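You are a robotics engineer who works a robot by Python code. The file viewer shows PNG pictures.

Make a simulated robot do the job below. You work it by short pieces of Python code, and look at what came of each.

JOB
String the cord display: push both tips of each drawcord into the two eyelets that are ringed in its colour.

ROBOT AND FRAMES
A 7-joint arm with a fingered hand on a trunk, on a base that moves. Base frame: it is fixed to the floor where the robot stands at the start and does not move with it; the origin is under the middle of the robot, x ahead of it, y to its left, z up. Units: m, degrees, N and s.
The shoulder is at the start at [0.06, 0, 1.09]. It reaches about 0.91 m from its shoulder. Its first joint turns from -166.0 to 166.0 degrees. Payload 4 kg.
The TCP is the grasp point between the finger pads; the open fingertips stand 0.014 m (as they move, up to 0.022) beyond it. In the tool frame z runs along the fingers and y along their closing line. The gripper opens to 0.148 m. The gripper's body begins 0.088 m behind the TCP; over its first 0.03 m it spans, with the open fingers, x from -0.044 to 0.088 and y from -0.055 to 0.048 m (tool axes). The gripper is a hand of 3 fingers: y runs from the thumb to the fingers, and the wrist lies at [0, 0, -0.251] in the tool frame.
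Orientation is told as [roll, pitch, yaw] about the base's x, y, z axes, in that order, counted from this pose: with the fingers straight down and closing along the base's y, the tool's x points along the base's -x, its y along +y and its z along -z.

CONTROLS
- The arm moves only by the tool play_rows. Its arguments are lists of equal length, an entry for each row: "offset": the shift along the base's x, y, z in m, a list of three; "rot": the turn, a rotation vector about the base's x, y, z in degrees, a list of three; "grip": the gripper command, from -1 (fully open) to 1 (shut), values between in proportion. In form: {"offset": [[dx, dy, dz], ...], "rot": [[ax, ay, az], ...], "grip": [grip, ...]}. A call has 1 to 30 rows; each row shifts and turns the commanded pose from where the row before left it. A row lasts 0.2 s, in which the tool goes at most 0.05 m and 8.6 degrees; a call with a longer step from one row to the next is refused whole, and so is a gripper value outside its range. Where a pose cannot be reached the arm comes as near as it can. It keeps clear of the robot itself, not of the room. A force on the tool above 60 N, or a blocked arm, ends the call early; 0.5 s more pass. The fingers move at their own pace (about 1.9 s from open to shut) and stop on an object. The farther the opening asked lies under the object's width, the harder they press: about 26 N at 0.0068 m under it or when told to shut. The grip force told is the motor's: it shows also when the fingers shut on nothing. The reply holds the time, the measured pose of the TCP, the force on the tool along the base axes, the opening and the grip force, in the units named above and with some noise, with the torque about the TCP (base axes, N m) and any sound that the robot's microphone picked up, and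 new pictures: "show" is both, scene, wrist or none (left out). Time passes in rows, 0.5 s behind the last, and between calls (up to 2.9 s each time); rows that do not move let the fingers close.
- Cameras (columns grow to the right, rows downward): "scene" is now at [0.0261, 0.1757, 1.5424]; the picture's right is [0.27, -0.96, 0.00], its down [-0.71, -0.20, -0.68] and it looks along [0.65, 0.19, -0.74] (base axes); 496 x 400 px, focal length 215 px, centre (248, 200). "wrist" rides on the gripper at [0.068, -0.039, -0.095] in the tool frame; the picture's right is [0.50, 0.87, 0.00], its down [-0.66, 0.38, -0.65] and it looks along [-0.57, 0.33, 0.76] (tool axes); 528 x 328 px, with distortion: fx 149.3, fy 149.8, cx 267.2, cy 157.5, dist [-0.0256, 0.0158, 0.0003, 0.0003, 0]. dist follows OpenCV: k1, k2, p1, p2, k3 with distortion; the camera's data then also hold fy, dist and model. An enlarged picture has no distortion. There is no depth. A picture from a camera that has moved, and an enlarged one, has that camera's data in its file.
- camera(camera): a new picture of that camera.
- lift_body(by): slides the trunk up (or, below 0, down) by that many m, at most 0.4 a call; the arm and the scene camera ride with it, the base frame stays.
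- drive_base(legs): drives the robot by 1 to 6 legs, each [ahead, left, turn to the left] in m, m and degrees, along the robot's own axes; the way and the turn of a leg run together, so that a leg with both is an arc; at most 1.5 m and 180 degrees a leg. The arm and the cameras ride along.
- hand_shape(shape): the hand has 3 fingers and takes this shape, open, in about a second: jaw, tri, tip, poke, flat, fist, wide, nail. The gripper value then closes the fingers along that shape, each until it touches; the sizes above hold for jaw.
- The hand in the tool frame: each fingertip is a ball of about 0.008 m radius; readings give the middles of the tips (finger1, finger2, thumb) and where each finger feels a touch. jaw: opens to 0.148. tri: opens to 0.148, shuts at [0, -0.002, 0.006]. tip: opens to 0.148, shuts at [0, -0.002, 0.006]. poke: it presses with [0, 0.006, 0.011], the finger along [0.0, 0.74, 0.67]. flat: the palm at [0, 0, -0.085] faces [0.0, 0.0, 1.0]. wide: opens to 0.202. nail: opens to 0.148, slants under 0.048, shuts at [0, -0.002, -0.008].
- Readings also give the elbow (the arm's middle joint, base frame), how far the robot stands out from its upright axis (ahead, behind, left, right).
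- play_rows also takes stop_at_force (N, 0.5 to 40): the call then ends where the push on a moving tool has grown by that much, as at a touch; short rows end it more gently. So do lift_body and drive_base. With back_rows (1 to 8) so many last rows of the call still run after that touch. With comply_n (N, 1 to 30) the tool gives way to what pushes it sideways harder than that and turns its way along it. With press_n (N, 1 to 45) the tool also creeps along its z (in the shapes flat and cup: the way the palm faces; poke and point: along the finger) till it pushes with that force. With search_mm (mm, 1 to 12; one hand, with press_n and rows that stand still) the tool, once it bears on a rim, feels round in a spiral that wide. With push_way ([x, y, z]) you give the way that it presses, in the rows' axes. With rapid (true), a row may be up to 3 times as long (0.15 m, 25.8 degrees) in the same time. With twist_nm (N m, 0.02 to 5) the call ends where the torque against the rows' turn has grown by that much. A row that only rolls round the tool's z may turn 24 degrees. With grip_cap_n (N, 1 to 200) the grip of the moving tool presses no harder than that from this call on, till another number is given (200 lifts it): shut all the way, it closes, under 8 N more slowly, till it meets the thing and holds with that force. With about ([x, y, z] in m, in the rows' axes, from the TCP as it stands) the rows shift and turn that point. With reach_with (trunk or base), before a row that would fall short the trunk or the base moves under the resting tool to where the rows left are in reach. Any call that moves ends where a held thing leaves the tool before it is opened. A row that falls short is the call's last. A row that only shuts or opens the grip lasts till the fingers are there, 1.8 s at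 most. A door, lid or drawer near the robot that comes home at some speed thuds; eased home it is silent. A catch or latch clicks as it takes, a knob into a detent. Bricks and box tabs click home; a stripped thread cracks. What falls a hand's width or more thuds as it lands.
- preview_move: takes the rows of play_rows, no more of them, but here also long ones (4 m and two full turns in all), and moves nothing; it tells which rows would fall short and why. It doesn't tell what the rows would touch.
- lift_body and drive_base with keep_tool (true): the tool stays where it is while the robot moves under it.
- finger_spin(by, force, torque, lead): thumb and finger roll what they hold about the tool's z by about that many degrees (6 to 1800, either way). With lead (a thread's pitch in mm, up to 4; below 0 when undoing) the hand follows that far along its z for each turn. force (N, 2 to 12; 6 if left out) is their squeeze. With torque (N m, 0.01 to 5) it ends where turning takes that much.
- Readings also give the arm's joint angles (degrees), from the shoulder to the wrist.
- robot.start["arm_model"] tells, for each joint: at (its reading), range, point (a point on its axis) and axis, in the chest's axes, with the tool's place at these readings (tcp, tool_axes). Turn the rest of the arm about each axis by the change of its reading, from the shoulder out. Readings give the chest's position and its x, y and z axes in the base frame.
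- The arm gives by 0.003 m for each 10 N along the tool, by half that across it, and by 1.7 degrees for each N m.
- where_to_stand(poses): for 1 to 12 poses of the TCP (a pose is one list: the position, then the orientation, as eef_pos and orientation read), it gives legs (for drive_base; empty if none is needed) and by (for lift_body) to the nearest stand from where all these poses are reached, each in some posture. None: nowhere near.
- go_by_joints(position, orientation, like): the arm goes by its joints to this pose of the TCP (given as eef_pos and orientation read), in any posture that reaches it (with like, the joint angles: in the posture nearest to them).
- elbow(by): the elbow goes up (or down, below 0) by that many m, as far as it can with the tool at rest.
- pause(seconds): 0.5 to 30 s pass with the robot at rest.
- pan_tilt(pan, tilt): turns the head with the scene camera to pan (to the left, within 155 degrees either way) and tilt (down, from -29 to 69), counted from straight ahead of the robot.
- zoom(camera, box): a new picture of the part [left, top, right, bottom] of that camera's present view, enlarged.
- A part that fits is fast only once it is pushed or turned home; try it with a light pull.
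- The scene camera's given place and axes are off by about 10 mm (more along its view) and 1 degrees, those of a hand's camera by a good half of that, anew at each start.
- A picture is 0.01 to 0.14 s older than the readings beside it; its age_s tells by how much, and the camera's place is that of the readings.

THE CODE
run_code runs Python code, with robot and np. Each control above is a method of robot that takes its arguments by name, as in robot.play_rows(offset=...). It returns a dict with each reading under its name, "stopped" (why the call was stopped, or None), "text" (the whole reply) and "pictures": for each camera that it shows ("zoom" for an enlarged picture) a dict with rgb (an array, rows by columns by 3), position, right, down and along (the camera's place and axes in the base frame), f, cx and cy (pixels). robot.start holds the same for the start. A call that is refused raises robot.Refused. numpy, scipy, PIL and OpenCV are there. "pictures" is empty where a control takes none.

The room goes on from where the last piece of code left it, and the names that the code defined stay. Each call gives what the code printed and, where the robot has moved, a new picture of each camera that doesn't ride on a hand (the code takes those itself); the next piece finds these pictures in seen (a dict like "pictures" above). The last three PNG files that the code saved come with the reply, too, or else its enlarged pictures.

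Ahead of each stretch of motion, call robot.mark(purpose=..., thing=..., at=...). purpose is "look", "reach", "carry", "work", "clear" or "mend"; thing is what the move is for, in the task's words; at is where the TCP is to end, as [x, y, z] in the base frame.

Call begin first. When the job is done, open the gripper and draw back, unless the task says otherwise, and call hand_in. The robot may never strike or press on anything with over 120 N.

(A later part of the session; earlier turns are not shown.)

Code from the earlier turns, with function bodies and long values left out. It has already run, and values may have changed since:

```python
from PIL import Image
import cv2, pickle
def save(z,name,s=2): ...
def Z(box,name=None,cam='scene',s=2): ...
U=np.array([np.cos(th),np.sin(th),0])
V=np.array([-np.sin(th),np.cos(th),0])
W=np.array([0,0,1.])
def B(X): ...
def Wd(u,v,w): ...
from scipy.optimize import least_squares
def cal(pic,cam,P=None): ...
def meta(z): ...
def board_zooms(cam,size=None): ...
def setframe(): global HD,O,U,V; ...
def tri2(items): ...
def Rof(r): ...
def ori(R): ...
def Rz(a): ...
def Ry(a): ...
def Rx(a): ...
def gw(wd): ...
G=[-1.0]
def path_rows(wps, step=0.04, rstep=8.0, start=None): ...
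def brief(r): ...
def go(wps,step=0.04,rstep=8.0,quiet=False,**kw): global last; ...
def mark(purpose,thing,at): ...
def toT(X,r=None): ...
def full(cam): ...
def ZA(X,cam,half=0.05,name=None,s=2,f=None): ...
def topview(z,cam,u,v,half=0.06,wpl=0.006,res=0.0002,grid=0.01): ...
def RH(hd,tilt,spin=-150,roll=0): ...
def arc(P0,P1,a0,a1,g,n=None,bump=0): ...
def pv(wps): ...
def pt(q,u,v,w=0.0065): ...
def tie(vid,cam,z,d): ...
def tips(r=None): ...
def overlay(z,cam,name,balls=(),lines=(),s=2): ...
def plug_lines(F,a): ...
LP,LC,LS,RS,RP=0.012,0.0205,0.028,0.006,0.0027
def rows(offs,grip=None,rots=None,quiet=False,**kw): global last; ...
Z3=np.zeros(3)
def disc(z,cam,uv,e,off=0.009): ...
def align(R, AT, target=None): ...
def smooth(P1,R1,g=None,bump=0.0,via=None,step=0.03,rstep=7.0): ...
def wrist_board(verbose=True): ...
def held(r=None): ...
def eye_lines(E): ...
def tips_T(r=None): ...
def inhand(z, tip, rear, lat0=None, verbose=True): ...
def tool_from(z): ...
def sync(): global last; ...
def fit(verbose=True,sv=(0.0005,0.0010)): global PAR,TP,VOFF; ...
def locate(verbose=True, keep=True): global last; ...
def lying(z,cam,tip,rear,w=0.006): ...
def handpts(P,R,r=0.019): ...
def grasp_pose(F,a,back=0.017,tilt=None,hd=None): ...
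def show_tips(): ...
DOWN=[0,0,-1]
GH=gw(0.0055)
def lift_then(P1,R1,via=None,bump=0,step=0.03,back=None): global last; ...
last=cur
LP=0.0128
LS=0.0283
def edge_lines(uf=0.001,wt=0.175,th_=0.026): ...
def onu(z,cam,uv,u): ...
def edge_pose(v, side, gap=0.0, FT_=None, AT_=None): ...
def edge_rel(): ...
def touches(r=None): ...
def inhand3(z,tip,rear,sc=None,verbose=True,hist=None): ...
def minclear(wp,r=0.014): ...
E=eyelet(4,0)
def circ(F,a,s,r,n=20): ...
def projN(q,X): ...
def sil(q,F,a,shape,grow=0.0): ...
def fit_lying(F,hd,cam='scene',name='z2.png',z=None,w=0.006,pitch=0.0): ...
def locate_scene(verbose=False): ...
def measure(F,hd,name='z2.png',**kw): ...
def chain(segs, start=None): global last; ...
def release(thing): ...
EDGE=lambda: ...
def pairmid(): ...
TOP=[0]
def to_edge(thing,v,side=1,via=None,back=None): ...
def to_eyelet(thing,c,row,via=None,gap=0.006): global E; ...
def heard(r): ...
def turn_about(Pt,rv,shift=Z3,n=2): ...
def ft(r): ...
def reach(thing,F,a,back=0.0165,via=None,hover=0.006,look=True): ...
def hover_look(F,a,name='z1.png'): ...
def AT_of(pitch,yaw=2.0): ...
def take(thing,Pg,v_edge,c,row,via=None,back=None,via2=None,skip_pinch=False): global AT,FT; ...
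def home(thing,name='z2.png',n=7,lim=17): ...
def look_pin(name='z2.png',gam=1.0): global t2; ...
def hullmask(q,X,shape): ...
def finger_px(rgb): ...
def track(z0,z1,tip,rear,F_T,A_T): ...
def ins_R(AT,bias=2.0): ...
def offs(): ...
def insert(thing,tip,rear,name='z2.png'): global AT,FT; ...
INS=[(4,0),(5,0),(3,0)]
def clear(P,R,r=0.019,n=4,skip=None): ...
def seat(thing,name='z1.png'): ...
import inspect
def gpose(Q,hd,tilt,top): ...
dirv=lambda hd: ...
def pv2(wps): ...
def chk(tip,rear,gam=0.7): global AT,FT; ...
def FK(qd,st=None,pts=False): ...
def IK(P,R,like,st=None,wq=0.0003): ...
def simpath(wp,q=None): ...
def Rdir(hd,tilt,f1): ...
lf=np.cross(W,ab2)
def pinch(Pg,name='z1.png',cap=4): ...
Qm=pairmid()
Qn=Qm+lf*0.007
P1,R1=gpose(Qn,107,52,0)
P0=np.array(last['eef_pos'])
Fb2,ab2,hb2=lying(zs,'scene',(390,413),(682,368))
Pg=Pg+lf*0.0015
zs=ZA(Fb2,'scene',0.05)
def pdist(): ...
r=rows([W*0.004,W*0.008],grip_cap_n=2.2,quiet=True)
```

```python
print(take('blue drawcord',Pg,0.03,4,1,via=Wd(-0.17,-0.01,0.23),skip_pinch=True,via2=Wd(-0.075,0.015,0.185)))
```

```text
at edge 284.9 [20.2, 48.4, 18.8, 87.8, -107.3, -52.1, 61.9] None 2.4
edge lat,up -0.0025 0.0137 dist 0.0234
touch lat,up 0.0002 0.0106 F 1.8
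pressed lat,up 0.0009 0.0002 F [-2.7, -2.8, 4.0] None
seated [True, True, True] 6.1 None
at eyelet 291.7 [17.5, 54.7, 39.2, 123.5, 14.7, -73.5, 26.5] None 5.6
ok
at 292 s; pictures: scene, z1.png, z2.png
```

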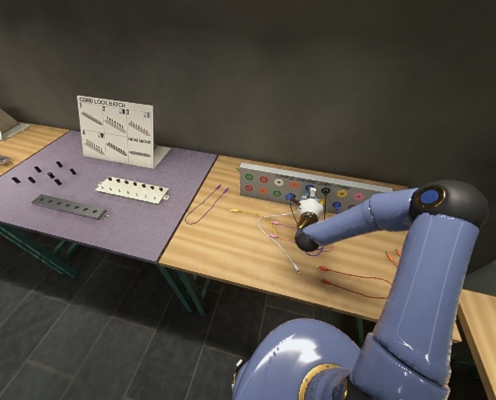

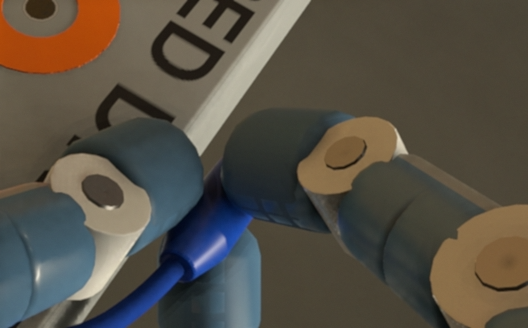

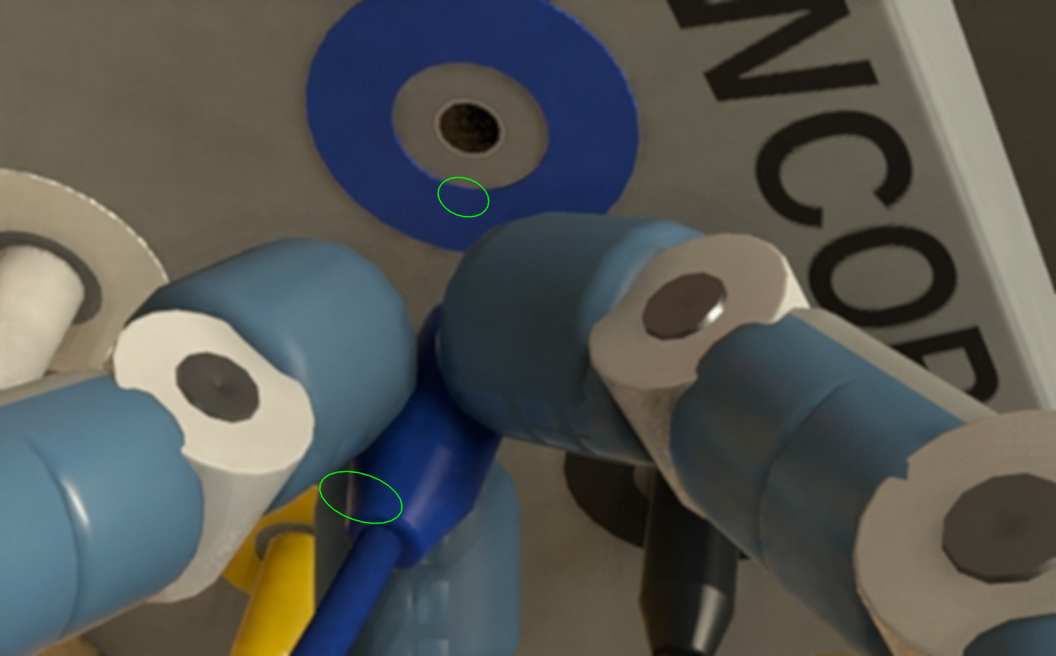

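```python
zc=ZA(E-U*0.015,'scene',0.035);save(zc,'z1.png',2)
fx=locate(keep=False,verbose=False);t3=fx(Z([245,135,290,185],None,'wrist'));z=t3.copy();z['rgb']=(255*(t3['rgb']/255.)**0.55).astype(np.uint8);save(z,'z2.png',3);print(t3['rgb'].shape,last['fingertips'],last['touch'])
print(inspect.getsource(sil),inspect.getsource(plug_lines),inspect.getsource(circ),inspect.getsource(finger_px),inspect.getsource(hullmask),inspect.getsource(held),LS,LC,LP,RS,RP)
```

```text
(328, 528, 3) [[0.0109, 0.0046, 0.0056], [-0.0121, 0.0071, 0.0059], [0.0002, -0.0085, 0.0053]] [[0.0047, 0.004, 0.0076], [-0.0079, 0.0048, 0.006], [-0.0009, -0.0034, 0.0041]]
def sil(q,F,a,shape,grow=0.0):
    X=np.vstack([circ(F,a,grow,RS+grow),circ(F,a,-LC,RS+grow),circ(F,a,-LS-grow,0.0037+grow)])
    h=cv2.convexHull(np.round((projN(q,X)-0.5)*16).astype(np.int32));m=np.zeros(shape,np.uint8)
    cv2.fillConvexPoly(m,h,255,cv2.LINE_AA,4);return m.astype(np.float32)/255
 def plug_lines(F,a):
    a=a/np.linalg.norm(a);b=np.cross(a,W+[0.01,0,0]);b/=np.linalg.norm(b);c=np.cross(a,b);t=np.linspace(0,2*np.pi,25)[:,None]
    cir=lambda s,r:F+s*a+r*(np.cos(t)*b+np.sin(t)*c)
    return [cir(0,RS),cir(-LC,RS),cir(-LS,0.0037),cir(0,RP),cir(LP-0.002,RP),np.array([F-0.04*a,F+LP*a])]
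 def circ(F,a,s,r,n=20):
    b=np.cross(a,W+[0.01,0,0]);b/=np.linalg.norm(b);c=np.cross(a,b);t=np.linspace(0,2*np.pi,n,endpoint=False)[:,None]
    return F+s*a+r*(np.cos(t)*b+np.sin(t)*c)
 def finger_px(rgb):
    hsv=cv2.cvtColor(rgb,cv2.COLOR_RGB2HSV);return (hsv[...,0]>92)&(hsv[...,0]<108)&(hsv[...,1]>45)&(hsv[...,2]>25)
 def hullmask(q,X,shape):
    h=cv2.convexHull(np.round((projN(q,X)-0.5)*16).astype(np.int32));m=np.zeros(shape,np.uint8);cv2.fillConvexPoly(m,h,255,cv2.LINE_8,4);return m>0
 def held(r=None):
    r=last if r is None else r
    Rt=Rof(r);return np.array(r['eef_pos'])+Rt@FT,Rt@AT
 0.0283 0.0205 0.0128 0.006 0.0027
at 292 s; pictures: z1.png, z2.png
```

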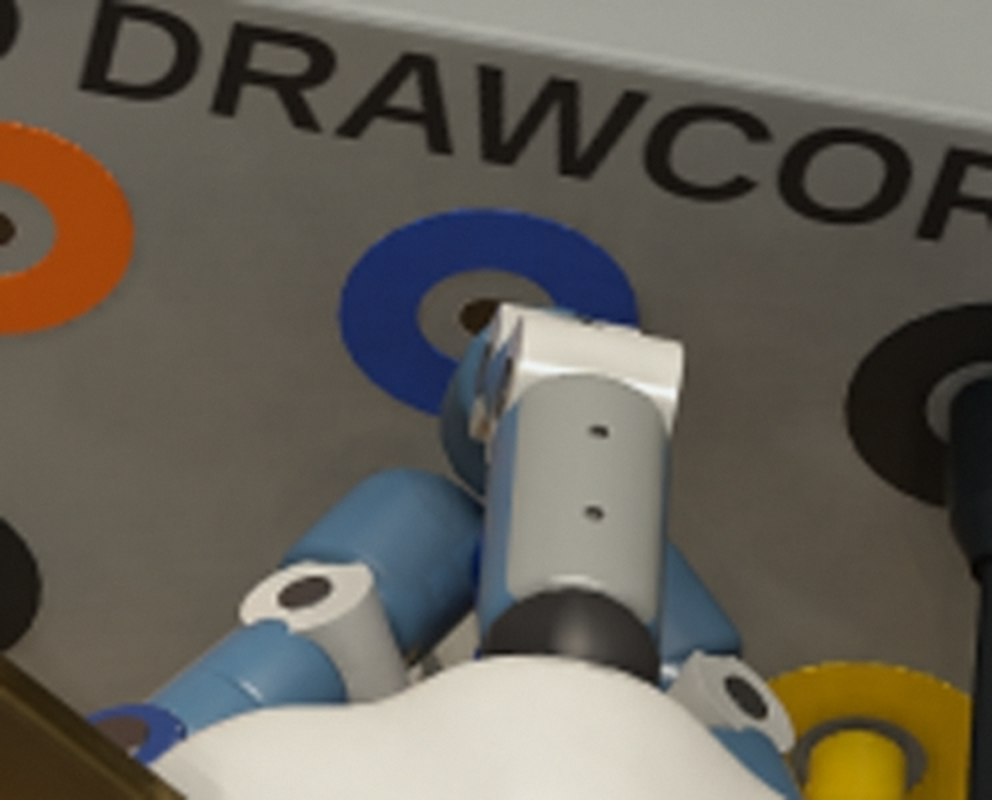

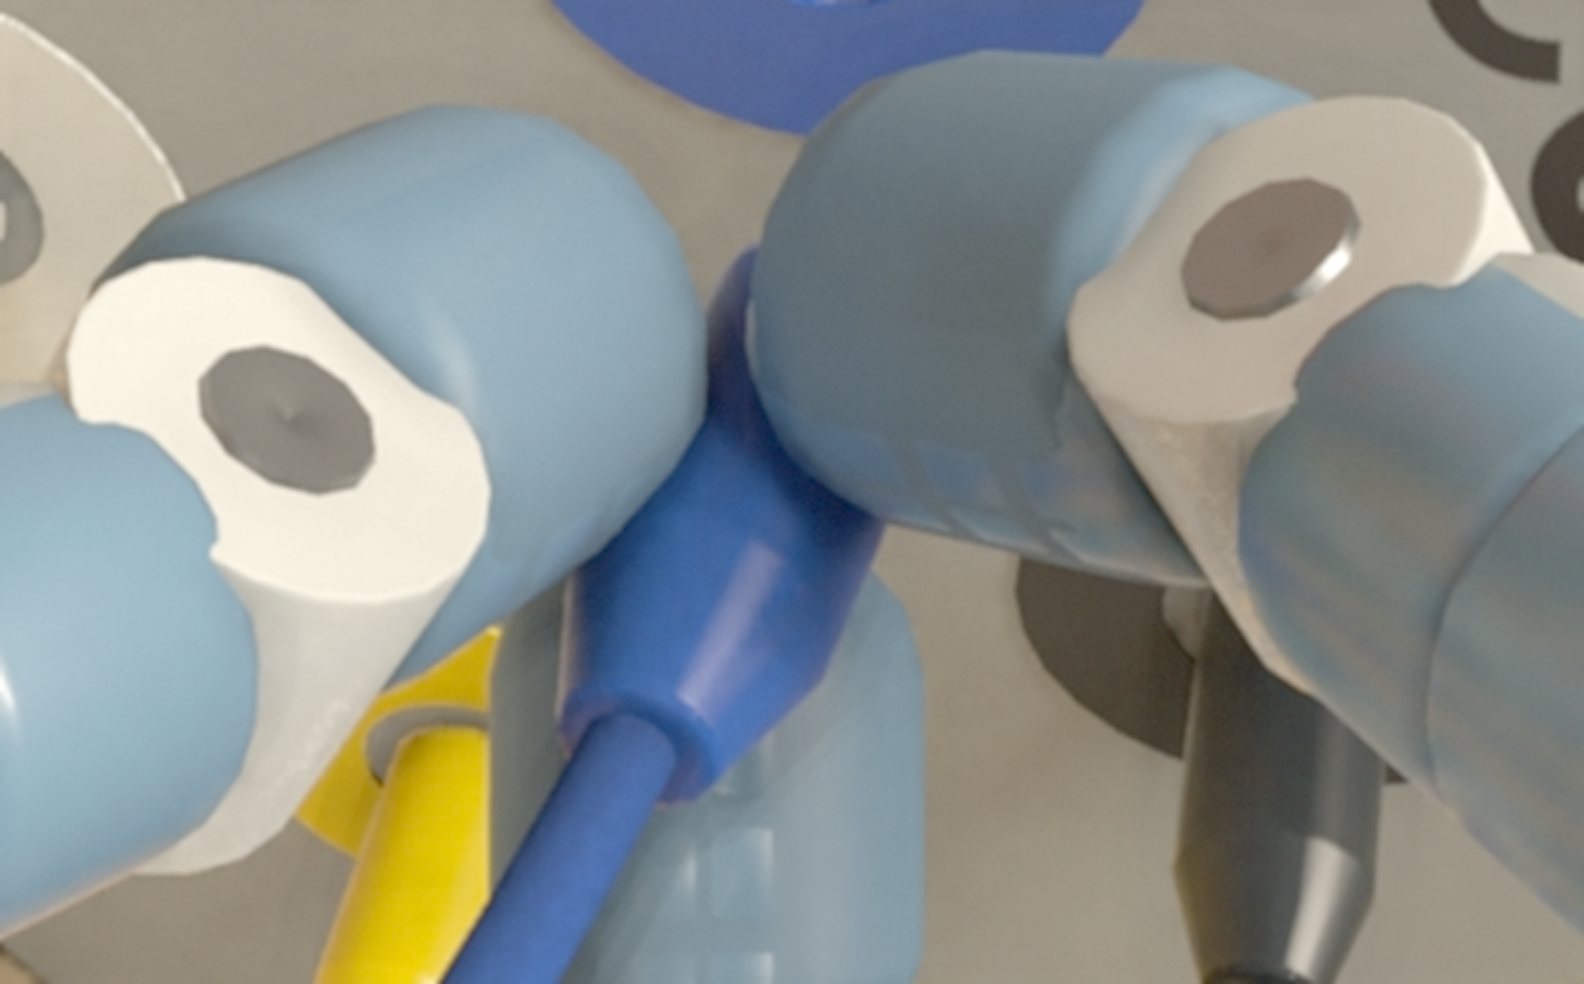

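```python
def silfit(z,ps,pr,s=3,hist=None,show=True,gam=0.55,pc=None):
    q=cal(z,'wrist');Pt,Rt=tool_from(z);ps=np.array(ps,float)/s;pr=np.array(pr,float)/s
    hist=[last] if hist is None else hist
    T=np.mean([tips_T(h) for h in hist],0);TC=[t for h in hist for t in touches(h) if t is not None]
    geo=lambda x:(x[:3],AT_of(x[3]*1000,x[4]*1000))
    def pdist_(poly,p): return cv2.pointPolygonTest(poly,(float(p[0]),float(p[1])),True)
    def res(x):
        F_,a_=geo(x);F,a=Pt+Rt@F_,Rt@a_
        X=np.vstack([circ(F,a,0,RS,60),circ(F,a,-LC,RS,60),circ(F,a,-LS,0.0037,60)]);h=cv2.convexHull(projN(q,X).astype(np.float32))
        rc=projN(q,circ(F,a,-LS,0.0037,60)).astype(np.float32);k=q['f']/0.125*0.0002
        dist=lambda X:np.linalg.norm(np.cross(X-F_,a_))
        out=[pdist_(h,p)/k for p in ps]+[pdist_(rc,p)/k for p in pr]
        out+=[(dist(t)-x[5])/0.0006 for t in T]+[(x[5]-0.012)/0.001]+[(dist(t)-0.0055)/0.0007 for t in TC]
        return out
    def jac(x):
        return np.array([(np.array(res(x+d))-np.array(res(x-d)))/(2*d.sum()) for d in np.diag([5e-5]*3+[2e-4]*2+[5e-5])]).T
    best=min((least_squares(res,[0.002,0.004,0.018,0.073,y,0.012],jac=jac,x_scale=0.001) for y in(0.002,0.012,-0.008)),key=lambda s_:s_.cost)
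    F,a=geo(best.x);cov=np.linalg.inv(best.jac.T@best.jac)
    print('FT',F.round(4),'pitch,yaw',(best.x[3:5]*1000).round(1),'sd',(np.sqrt(np.diag(cov))*1000).round(2),'tips back',[round(float((t-F)@a),4) for t in T],'res',np.round(best.fun,1))
    if show:
        zz=z.copy();zz['rgb']=(255*(z['rgb']/255.)**gam).astype(np.uint8);overlay(zz,'wrist','z2.png',lines=plug_lines(Pt+Rt@F,Rt@a),s=s)
    return F,a
FT,AT=silfit(t3,[(755,247),(738,258),(720,285),(708,318),(570,585),(565,630),(560,700),(882,525),(850,605),(820,682),(770,732),(722,778)],[(600,698),(640,697),(690,722),(718,755),(690,800),(558,725)])
print(offs())
```

```text
FT [0.0026 0.007  0.0188] pitch,yaw [68.1 -3.5] sd [0.58 0.16 0.32 1.36 1.19 0.33] tips back [-0.0104, -0.0162, -0.017] res [ 2.3  0.2 -0.4  0.7 -0.7 -0.3  0.8  2.2  1.4 -0.2 -0.1  0.3  2.   0.1
 -0.6 -0.9  0.5  0.7  0.4 -1.2  0.5 -0.4 -0.2  1.2  1.6]
off [ -8.2 -11.2   2.8] hd -5.3 pitch 7.7
at 292 s; pictures: z2.png
```

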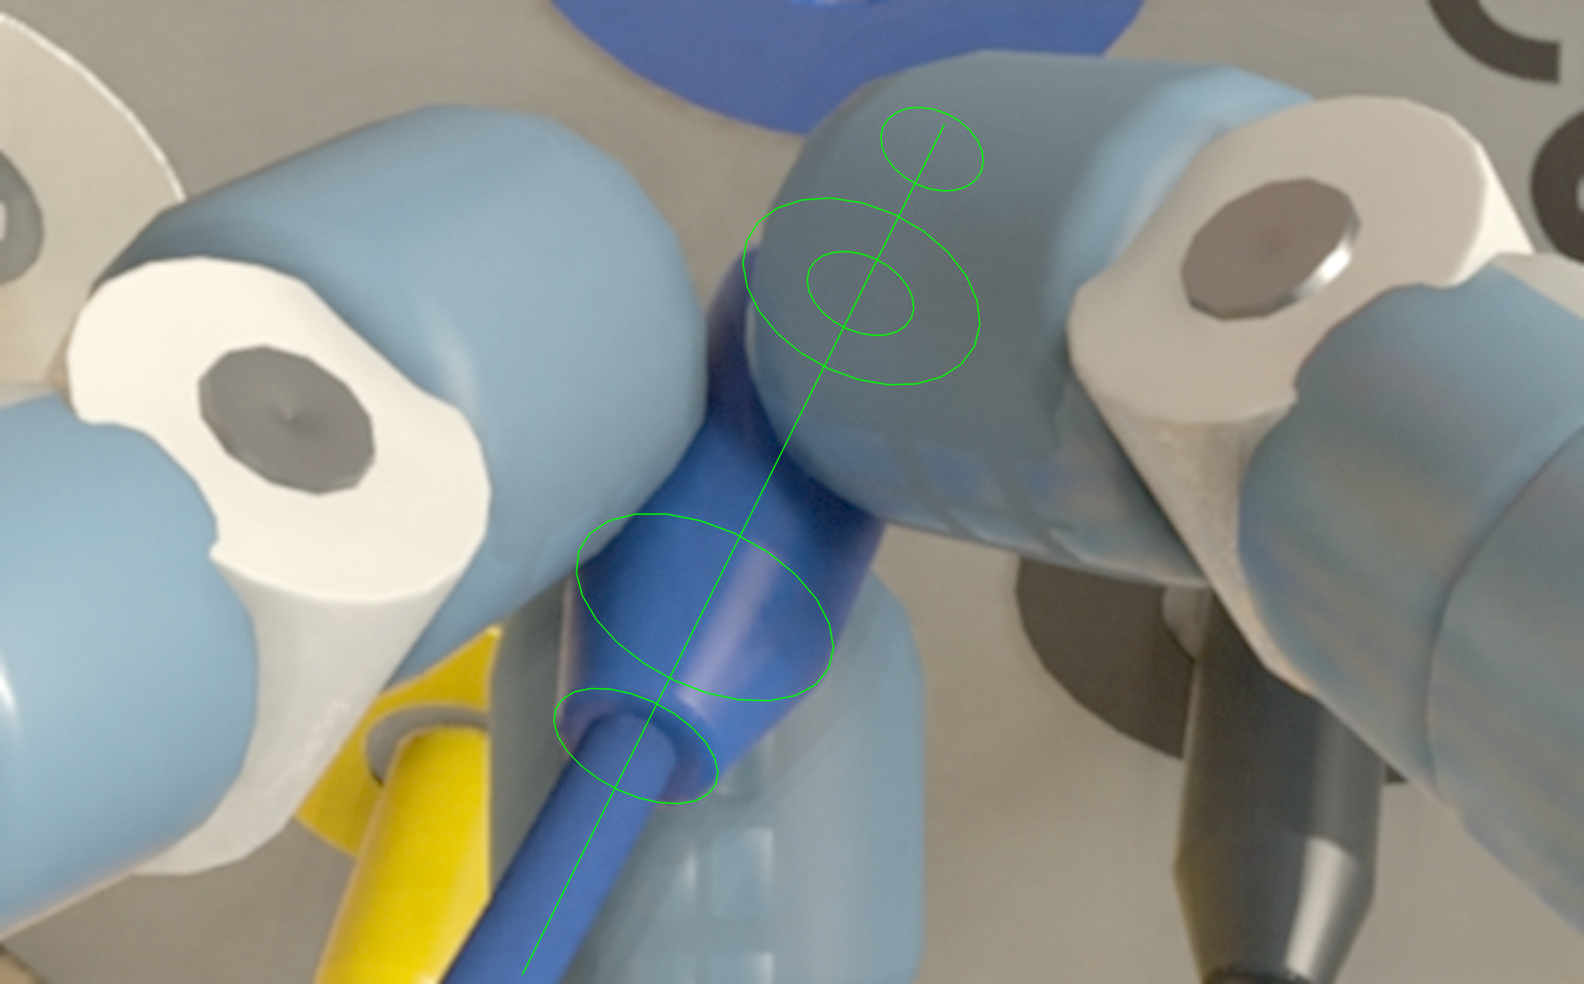

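```python
z=t3.copy();im=(255*(t3['rgb']/255.)**0.5).astype(np.uint8)
crop=cv2.resize(im[65:290,165:315],None,fx=5,fy=5,interpolation=cv2.INTER_CUBIC);Image.fromarray(crop).save('z1.png')
rim=[(755,247),(745,251),(735,262),(722,282),(712,305)]
oth=[(570,585),(565,630),(560,700),(882,525),(850,605),(820,682),(770,732),(722,778)];rr=[(600,698),(640,697),(690,722),(718,755),(690,800),(558,725)]
for k in(1,3,8):
    FT,AT=silfit(t3,rim*k+oth,rr);print(offs())
```

```text
FT [0.0026 0.0071 0.0188] pitch,yaw [68.1 -3.6] sd [0.58 0.15 0.32 1.35 1.18 0.33] tips back [-0.0104, -0.0162, -0.017] res [ 2.2  0.8 -0.  -0.4  0.1 -0.7 -0.3  0.8  2.2  1.4 -0.2 -0.1  0.3  2.1
  0.1 -0.6 -0.9  0.4  0.7  0.4 -1.2  0.5 -0.4 -0.2  1.2  1.6]
off [ -8.2 -11.2   2.8] hd -5.3 pitch 7.8
FT [0.0008 0.007  0.0182] pitch,yaw [72.5 -7.1] sd [0.34 0.14 0.34 0.82 0.58 0.33] tips back [-0.0106, -0.0142, -0.0163] res [ 0.9  0.2  0.1 -0.3  0.2  0.9  0.2  0.1 -0.3  0.2  0.9  0.2  0.1 -0.3
  0.2  0.5  0.6  1.3  1.9  1.3  0.6  0.9  1.2  2.3  0.8  0.2 -0.5  1.9
  1.5  1.1 -1.5  0.3 -0.2  0.6  1.   1.5]
off [ -9.2 -12.8   0.5] hd -8.8 pitch 3.4
FT [0.0006 0.007  0.0181] pitch,yaw [73.1 -7.5] sd [0.24 0.13 0.32 0.49 0.38 0.33] tips back [-0.0106, -0.0139, -0.0162] res [ 0.4 -0.1 -0.  -0.2  0.3  0.4 -0.1 -0.  -0.2  0.3  0.4 -0.1 -0.  -0.2
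  0.3  0.4 -0.1 -0.  -0.2  0.3  0.4 -0.1 -0.  -0.2  0.3  0.4 -0.1 -0.
 -0.2  0.3  0.4 -0.1 -0.  -0.2  0.3  0.4 -0.1 -0.  -0.2  0.3  0.7  0.7
  1.3  1.8  1.3  0.6  1.1  1.3  2.3  0.9  0.3 -0.4  2.1  1.5  1.2 -1.6
  0.2 -0.2  0.8  1.   1.5]
off [ -9.4 -13.    0.2] hd -9.3 pitch 2.8
at 292 s; pictures: z1.png, z2.png
```

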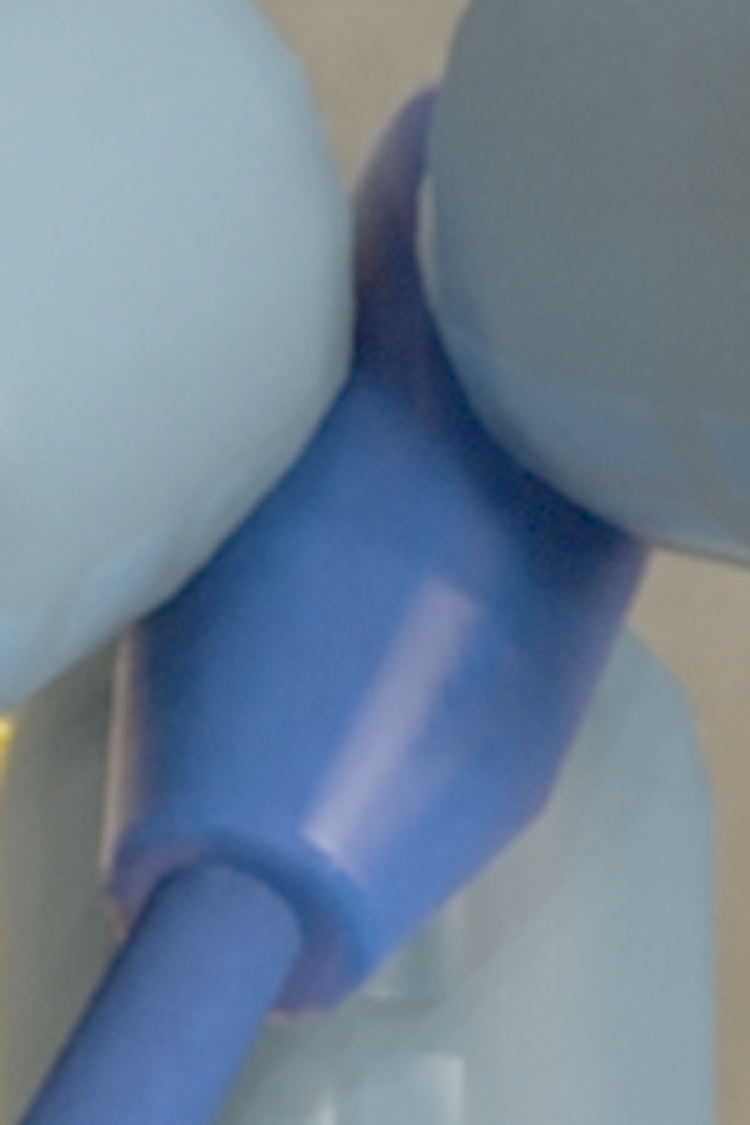

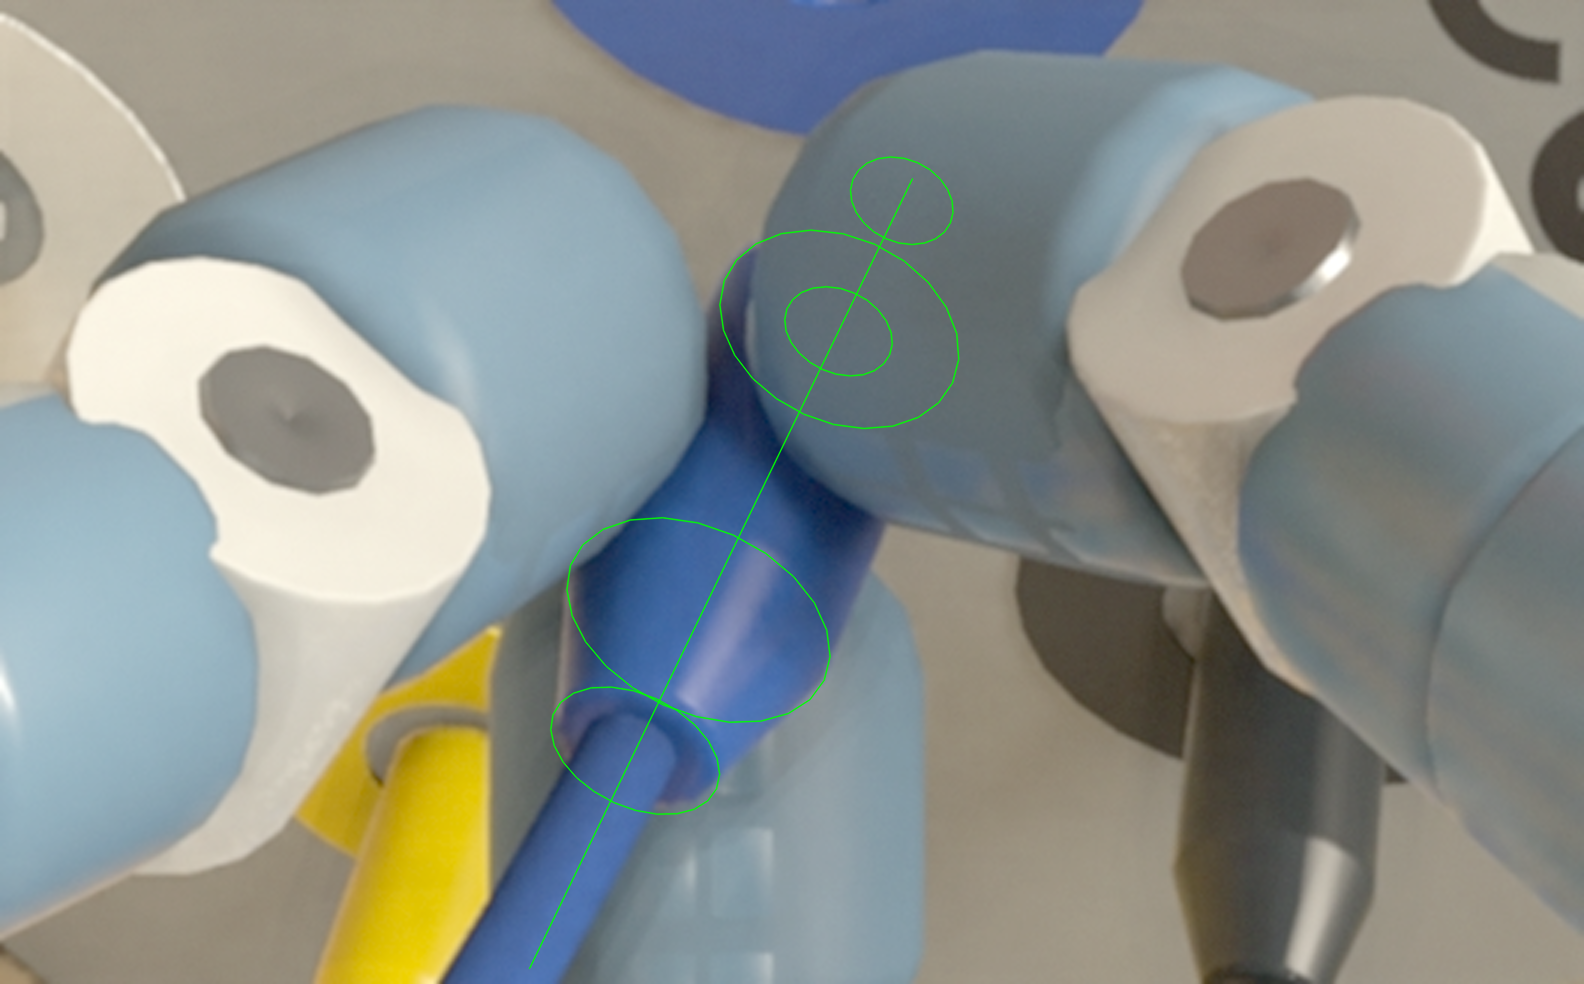

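```python
def square(thing,gap=0.003):
    global t3
    Ri=ins_R(AT);Pi=E-U*gap-Ri@(FT+LP*AT);mark('work',thing,E-Ri@FT)
    print('hand at home',clear(E-Ri@FT,Ri,0.012,n=5))
    go([(Pi,Ri,None),(None,None,None)],quiet=True)
    fx=locate(keep=False,verbose=False);t3=fx(Z([245,135,290,185],None,'wrist'));print(offs())
    zz=t3.copy();zz['rgb']=(255*(t3['rgb']/255.)**0.55).astype(np.uint8);overlay(zz,'wrist','z2.png',lines=plug_lines(*held()),s=3)
def push(thing):
    F,a=held();d=E-(F+LP*a);gap=d@U;d-=U*gap
    r=rows([d+U*max(gap-0.002,0)]+([Z3] if np.linalg.norm(d)>0.0012 else [])+[U*0.002]*5,stop_at_force=7,quiet=True)
    locate(keep=False,verbose=False);F,a=held();dep=(F+LP*a-E)@U;print('stage1',ft(r),bool(r['stopped']),offs())
    if dep<0.0052: look_pin();return False
    return home(thing,'z2.png',n=6,lim=16)
FT,AT=silfit(t3,rim*3+oth,rr,show=False);H0=last
square('blue drawcord')
```

```text
FT [0.0008 0.007  0.0182] pitch,yaw [72.5 -7.1] sd [0.34 0.14 0.34 0.82 0.58 0.33] tips back [-0.0106, -0.0142, -0.0163] res [ 0.9  0.2  0.1 -0.3  0.2  0.9  0.2  0.1 -0.3  0.2  0.9  0.2  0.1 -0.3
  0.2  0.5  0.6  1.3  1.9  1.3  0.6  0.9  1.2  2.3  0.8  0.2 -0.5  1.9
  1.5  1.1 -1.5  0.3 -0.2  0.6  1.   1.5]
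hand at home {'f1tip': 0.001, 'f2tip': 0.005, 'thtip': 0.008, 'f1dip': 0.012, 'f2dip': 0.019}
off [-3.4  0.1 -0.2] hd -0.2 pitch 2.7
at 293 s; pictures: scene, z2.png
```

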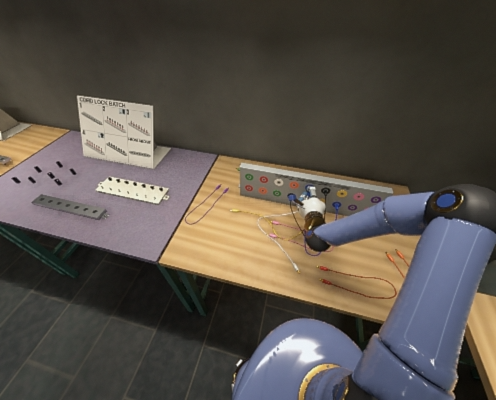

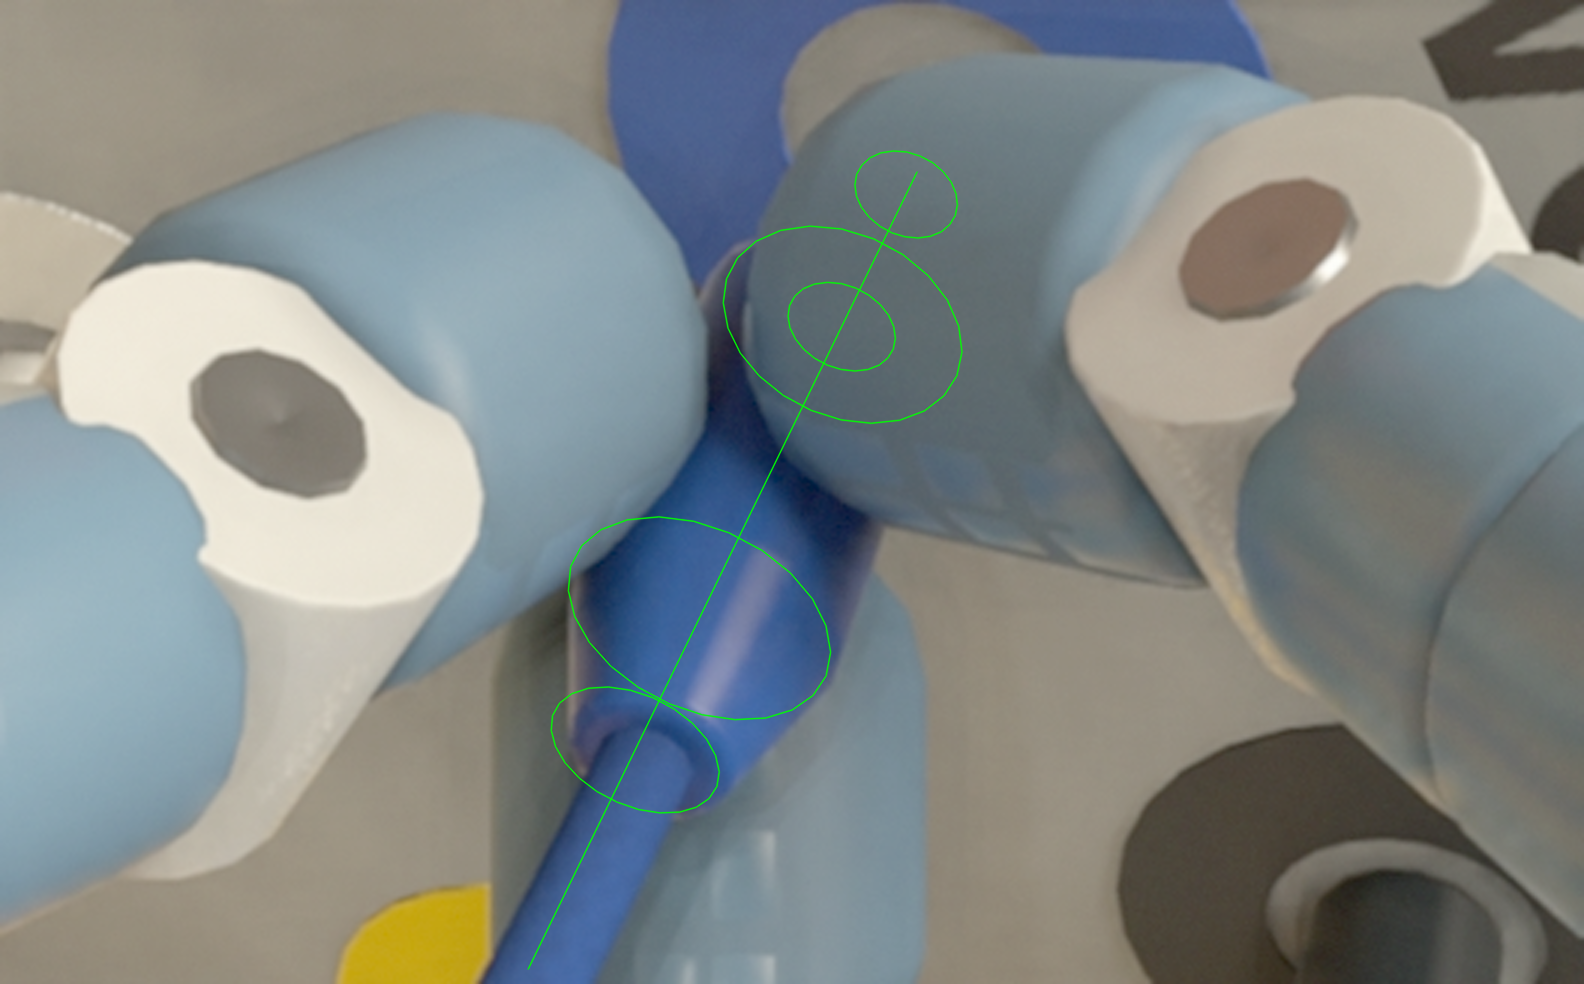

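```python
rim=[(748,240),(735,246),(722,258),(708,280),(700,297)]
oth=[(572,590),(568,660),(570,735),(880,530),(855,605),(830,685),(785,742),(735,792)];rr=[(612,715),(655,714),(705,740),(733,775),(703,817),(572,742)]
FT,AT=silfit(t3,rim*3+oth,rr,hist=[H0,last]);print(offs())
```

```text
FT [0.0008 0.0061 0.0177] pitch,yaw [74.7 -4.7] sd [0.24 0.13 0.29 0.57 0.44 0.33] tips back [-0.01, -0.0135, -0.015] res [ 0.4  0.1  0.2  0.1  0.1  0.4  0.1  0.2  0.1  0.1  0.4  0.1  0.2  0.1
  0.1  0.4  0.3  1.4  1.3  1.1  0.5  0.2  1.3  1.6  0.4  0.4  0.   1.7
  1.8  0.8 -1.1  0.3 -0.2  0.4  1.4  1.6  0.4  0.   2.1]
off [-4.2  1.4 -1. ] hd 2.2 pitch 0.6
at 293 s; pictures: z2.png
```

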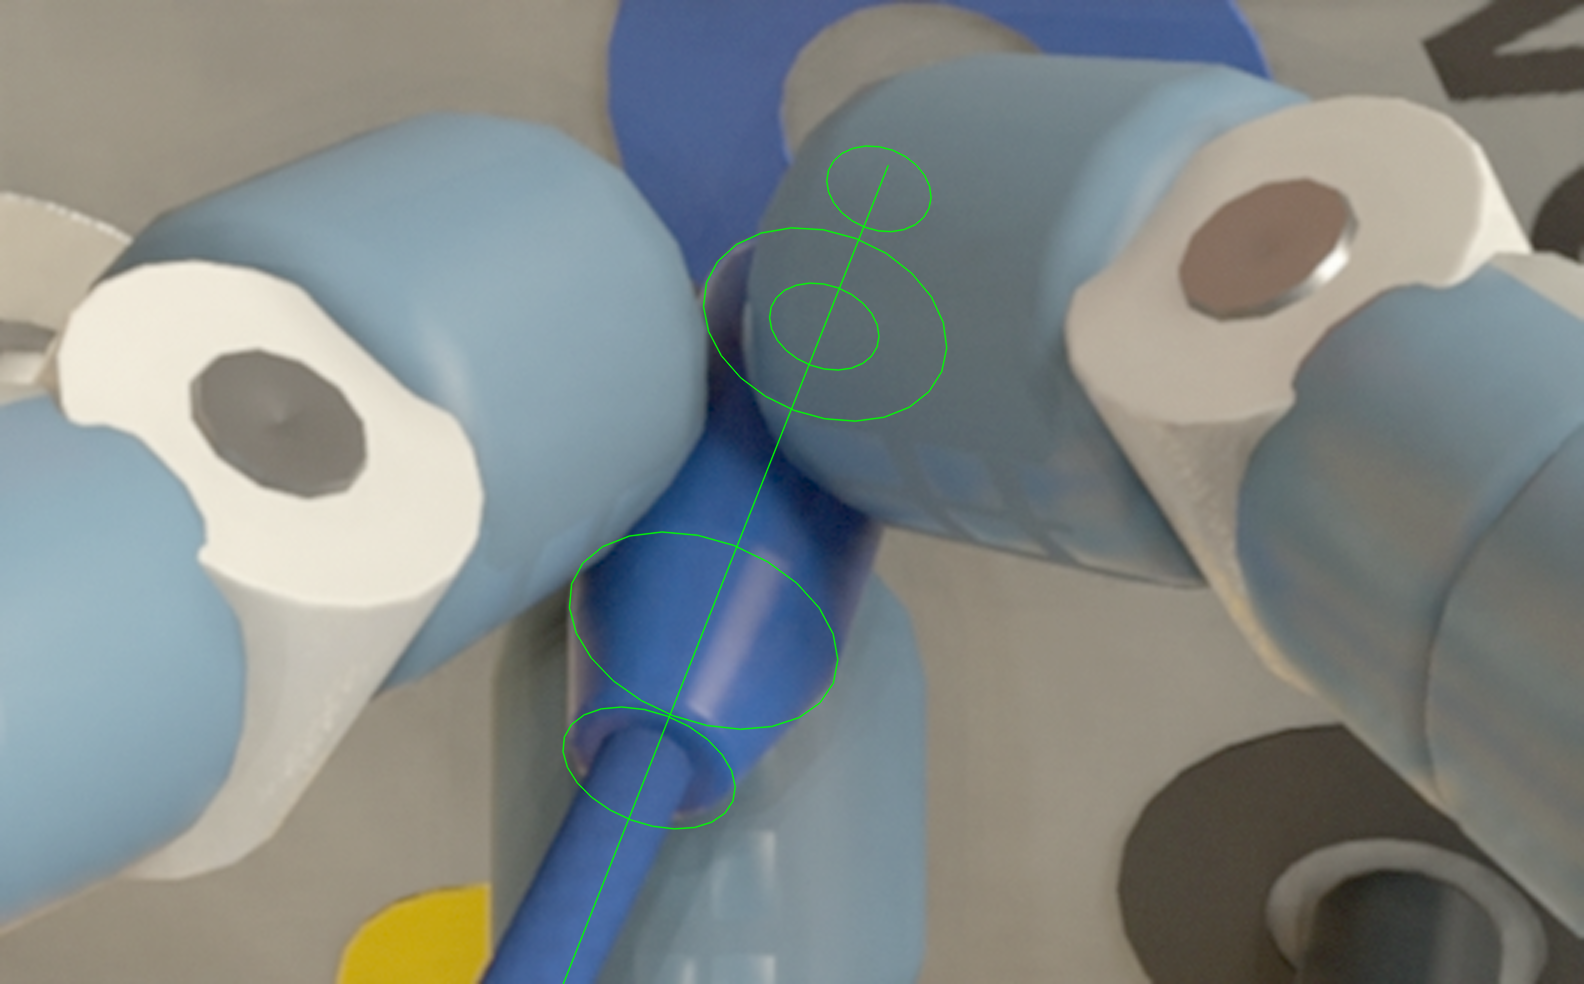

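```python
print(push('blue drawcord'))
```

```text
stage1 (array([-3.3,  0.8,  0.8]), array([-0.02,  0.03, -0.02])) False off [8.1 0.1 0.3] hd 2.2 pitch 0.6
home (array([-12.1,   0.5,  -0.5]), array([ 0.04, -0.03, -0.06])) ['heard: snap'] False gf 16.2
pull 1.8 [] None
virtual depth 0.0144
True
at 298 s; pictures: scene, z2.png
```

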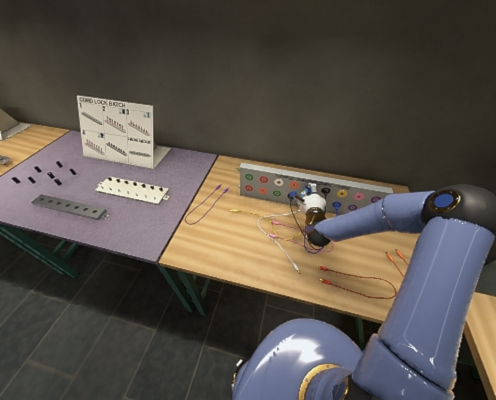

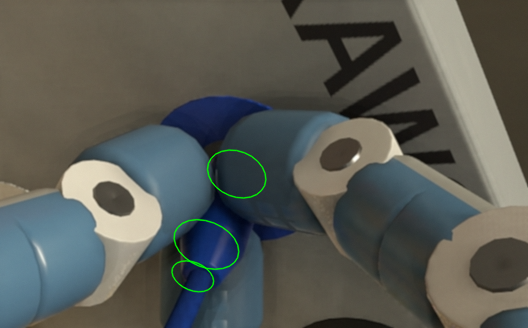

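```python
INS.append((4,1))
zs=Z([175,150,365,300],None);save(zs,'z3.png',2)
```

```text
at 298 s; pictures: z3.png
```

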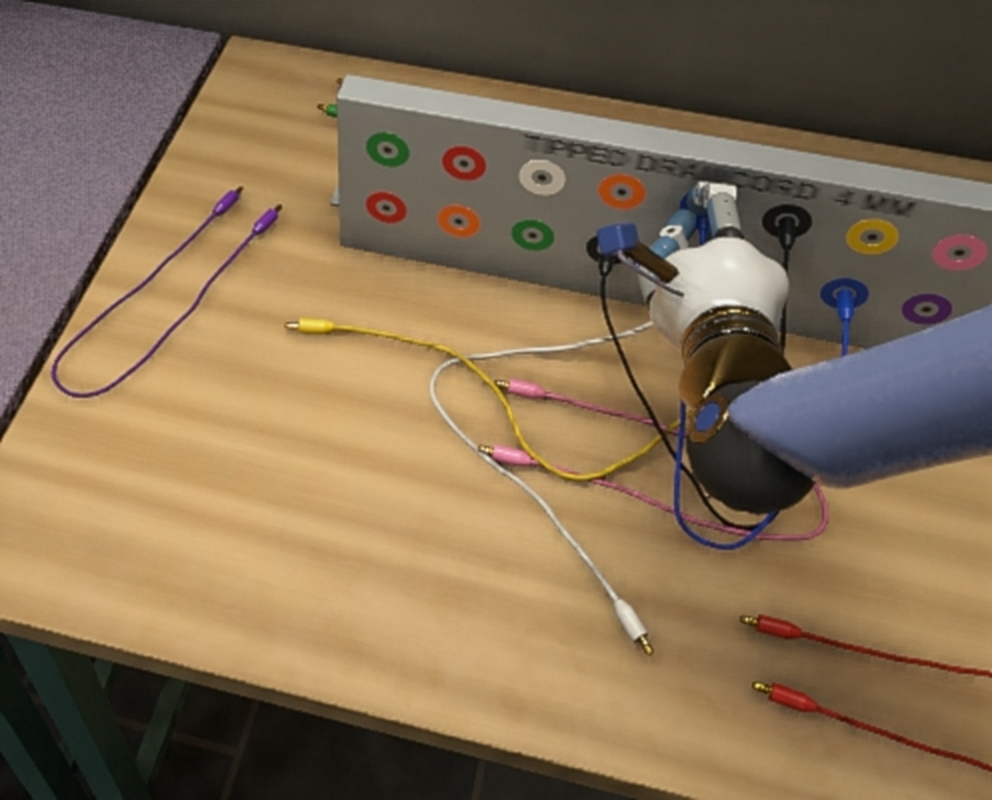

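```python
Fy,ay,hy=lying(zs,'scene',(290,325),(334,327))
Fy,ay,hy=measure(Fy,hy)
P0=np.array(last['eef_pos']);st=(P0-U*0.04+W*0.014,Rof(last))
for hd_ in(hy,hy-4,hy-8):
    Pg,Rg=grasp_pose(Fy,ay,0.0145,hd=hd_);print(round(hd_),clear(Pg,Rg,n=6))
```

```text
F [-0.0983  0.2943  0.006 ] hd 101.5 len 0.0364
lying [-0.0986  0.2963  0.006 ] hd 103.8
104 {'wrist': -0.014, 'palm': 0.022, 'wrist-41': 0.022, 'f2pip': 0.031, 'f2dip': 0.05, 'f2tip': 0.069}
100 {'wrist': 0.0, 'wrist-41': 0.022, 'palm': 0.028, 'f2pip': 0.034, 'f2dip': 0.051, 'f2tip': 0.069}
96 {'wrist': 0.015, 'wrist-41': 0.026, 'palm': 0.035, 'f2pip': 0.037, 'f2dip': 0.052, 'f2tip': 0.069}
at 298 s; pictures: z2.png
```

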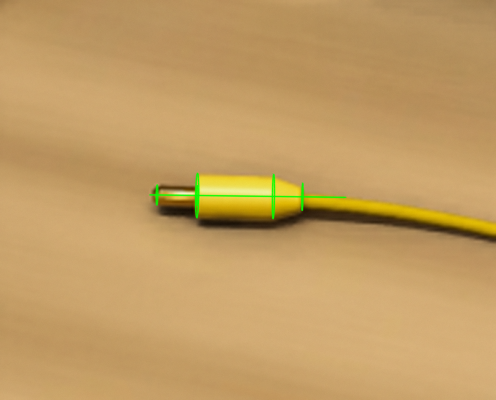

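```python
def goto_tip(prev,thing,F,a,hd,via,back=0.0145,tilt=56,dry=False,extra=None):
    global Pg,Rg
    Pg,Rg=grasp_pose(F,a,back,hd=hd,tilt=tilt);P0=np.array(last['eef_pos']);st=(P0-U*0.04+W*0.014,Rof(last))
    segs=(extra or [])+[(Pg+W*0.022,Rg,gw(0.022),dict(via=via,step=0.035)),(Pg+W*0.008,Rg,None,dict(step=0.008))]
    wp=chain(segs,start=st);t=pv2([(st[0],None,None)]+wp+[(Pg-W*0.003,None,None)]);mc=minclear(wp,0.019)
    print(t,len(wp),sorted(mc,key=lambda x:x[1])[:3],simpath([(st[0],None)]+wp)[-1])
    if dry or not t.startswith('every'): return False
    rel=release(prev);go(rel,quiet=True);mark('reach',thing,Pg);TOP[0]=0
    r=go(wp,rstep=8.5);hover_look(F,a);return True
goto_tip('blue drawcord','yellow drawcord',Fy,ay,98,Wd(-0.13,0.25,0.14),dry=True)
```

```text
every row is in reach 16 [('wrist', 0.007), ('wrist', 0.007), ('wrist', 0.008)] [ 13. 104.  92.  62. -53.  55.  -9.]
at 298 s; pictures: scene
```

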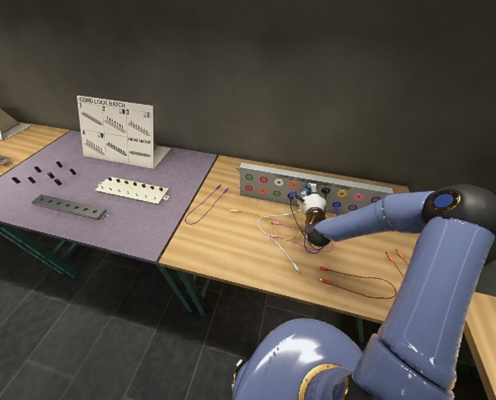

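```python
def shifted_state(dv,du=0.0):
    s=dict(last);d=V*dv+U*du;s['chest position']=(np.array(last['chest position'])+d).tolist();return s,d
def sim_from(stt,wp,q):
    global last
    sv_=last;last=stt
    try: return simpath(wp,np.array(q,float))
    finally: last=sv_
P0=np.array(last['eef_pos']);Pb=P0-U*0.05+W*0.02
qb=simpath([(Pb,None)])[-1];print(qb)
Pg,Rg=grasp_pose(Fy,ay,0.0145,hd=98)
for dv in(0.0,0.17,0.22):
    stt,d=shifted_state(dv)
    for nm_,segs in dict(direct=[(Pg+W*0.022,Rg,None,dict(via=Wd(-0.13,0.27,0.14)))],high=[(Wd(-0.11,0.24,0.13),RH(65,72),None,{}),(Pg+W*0.022,Rg,None,{})]).items():
        wp=chain(segs,start=(Pb+d,Rof(last)));qs=sim_from(stt,wp,qb);print(dv,nm_,len(wp),qs[len(qs)//2],qs[-1])
```

```text
[ 24.  49.  40. 131.   4. -68.  31.]
0.0 direct 14 [ 28.  58.  53. 114. -48. -19.  40.] [ 13. 103.  92.  63. -52.  55.  -8.]
0.0 high 15 [ 24.  61.  50. 113. -50. -29.  45.] [  -6.   72.   24.   63. -136.  -52.  124.]
0.17 direct 14 [ 43.  60.  52. 116. -80. -19.  62.] [  13.   68.   24.   72. -142.  -60.  115.]
0.17 high 15 [ 42.  57.  45. 116. -87. -34.  73.] [  11.   67.   21.   72. -139.  -61.  114.]
0.22 direct 14 [ 43.  58.  47. 115. -90. -25.  71.] [  16.   68.   22.   71. -142.  -65.  113.]
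0.22 high 15 [ 45.  55.  41. 114. -95. -39.  80.] [  16.   67.   21.   71. -141.  -65.  112.]
at 298 s; pictures: none, as the robot has not moved
```

```python
ex=[(Wd(-0.12,0.235,0.12),RH(65,72),None,dict(via=Wd(-0.12,0.1,0.16),step=0.035))]
print(goto_tip('blue drawcord','yellow drawcord',Fy,ay,98,None,extra=ex,dry=True))
```

```text
every row is in reach 17 [('wrist', 0.007), ('wrist', 0.007), ('wrist', 0.008)] [  -6.   73.   23.   62. -135.  -52.  123.]
False
at 298 s; pictures: scene
```

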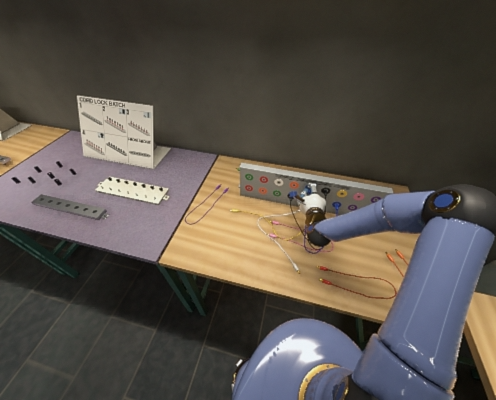

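```python
print(goto_tip('blue drawcord','yellow drawcord',Fy,ay,97,None,extra=ex))
zs=Z([215,150,345,260],None);save(zs,'z2.png',2)
```

```text
every row is in reach 17 [('wrist', 0.011), ('wrist', 0.011), ('wrist', 0.012)] [  -6.   73.   23.   63. -135.  -51.  123.]
t 303.7 B [-0.0926  0.2796  0.0284] ori [37. 46. -6.] F [0.3, -0.3, -0.2] T [0.02, -0.01, 0.0] w 0.0218 gf 0.0 stop None
    fingertips: [[0.0153, 0.0098, 0.0059], [-0.0166, 0.0103, 0.0065], [0.0006, -0.0189, 0.0054]]
    joint angles: [-5.6, 73.2, 24.2, 62.5, -135.4, -50.8, 123.2]
    joints allow a turn about the tool's z of: [50.0, -310.0]
   tips [[-0.0952, 0.2952, 0.0383], [-0.0772, 0.2825, 0.0152], [-0.1107, 0.2777, 0.0161]]
True
at 304 s; pictures: scene, z1.png, z2.png
```

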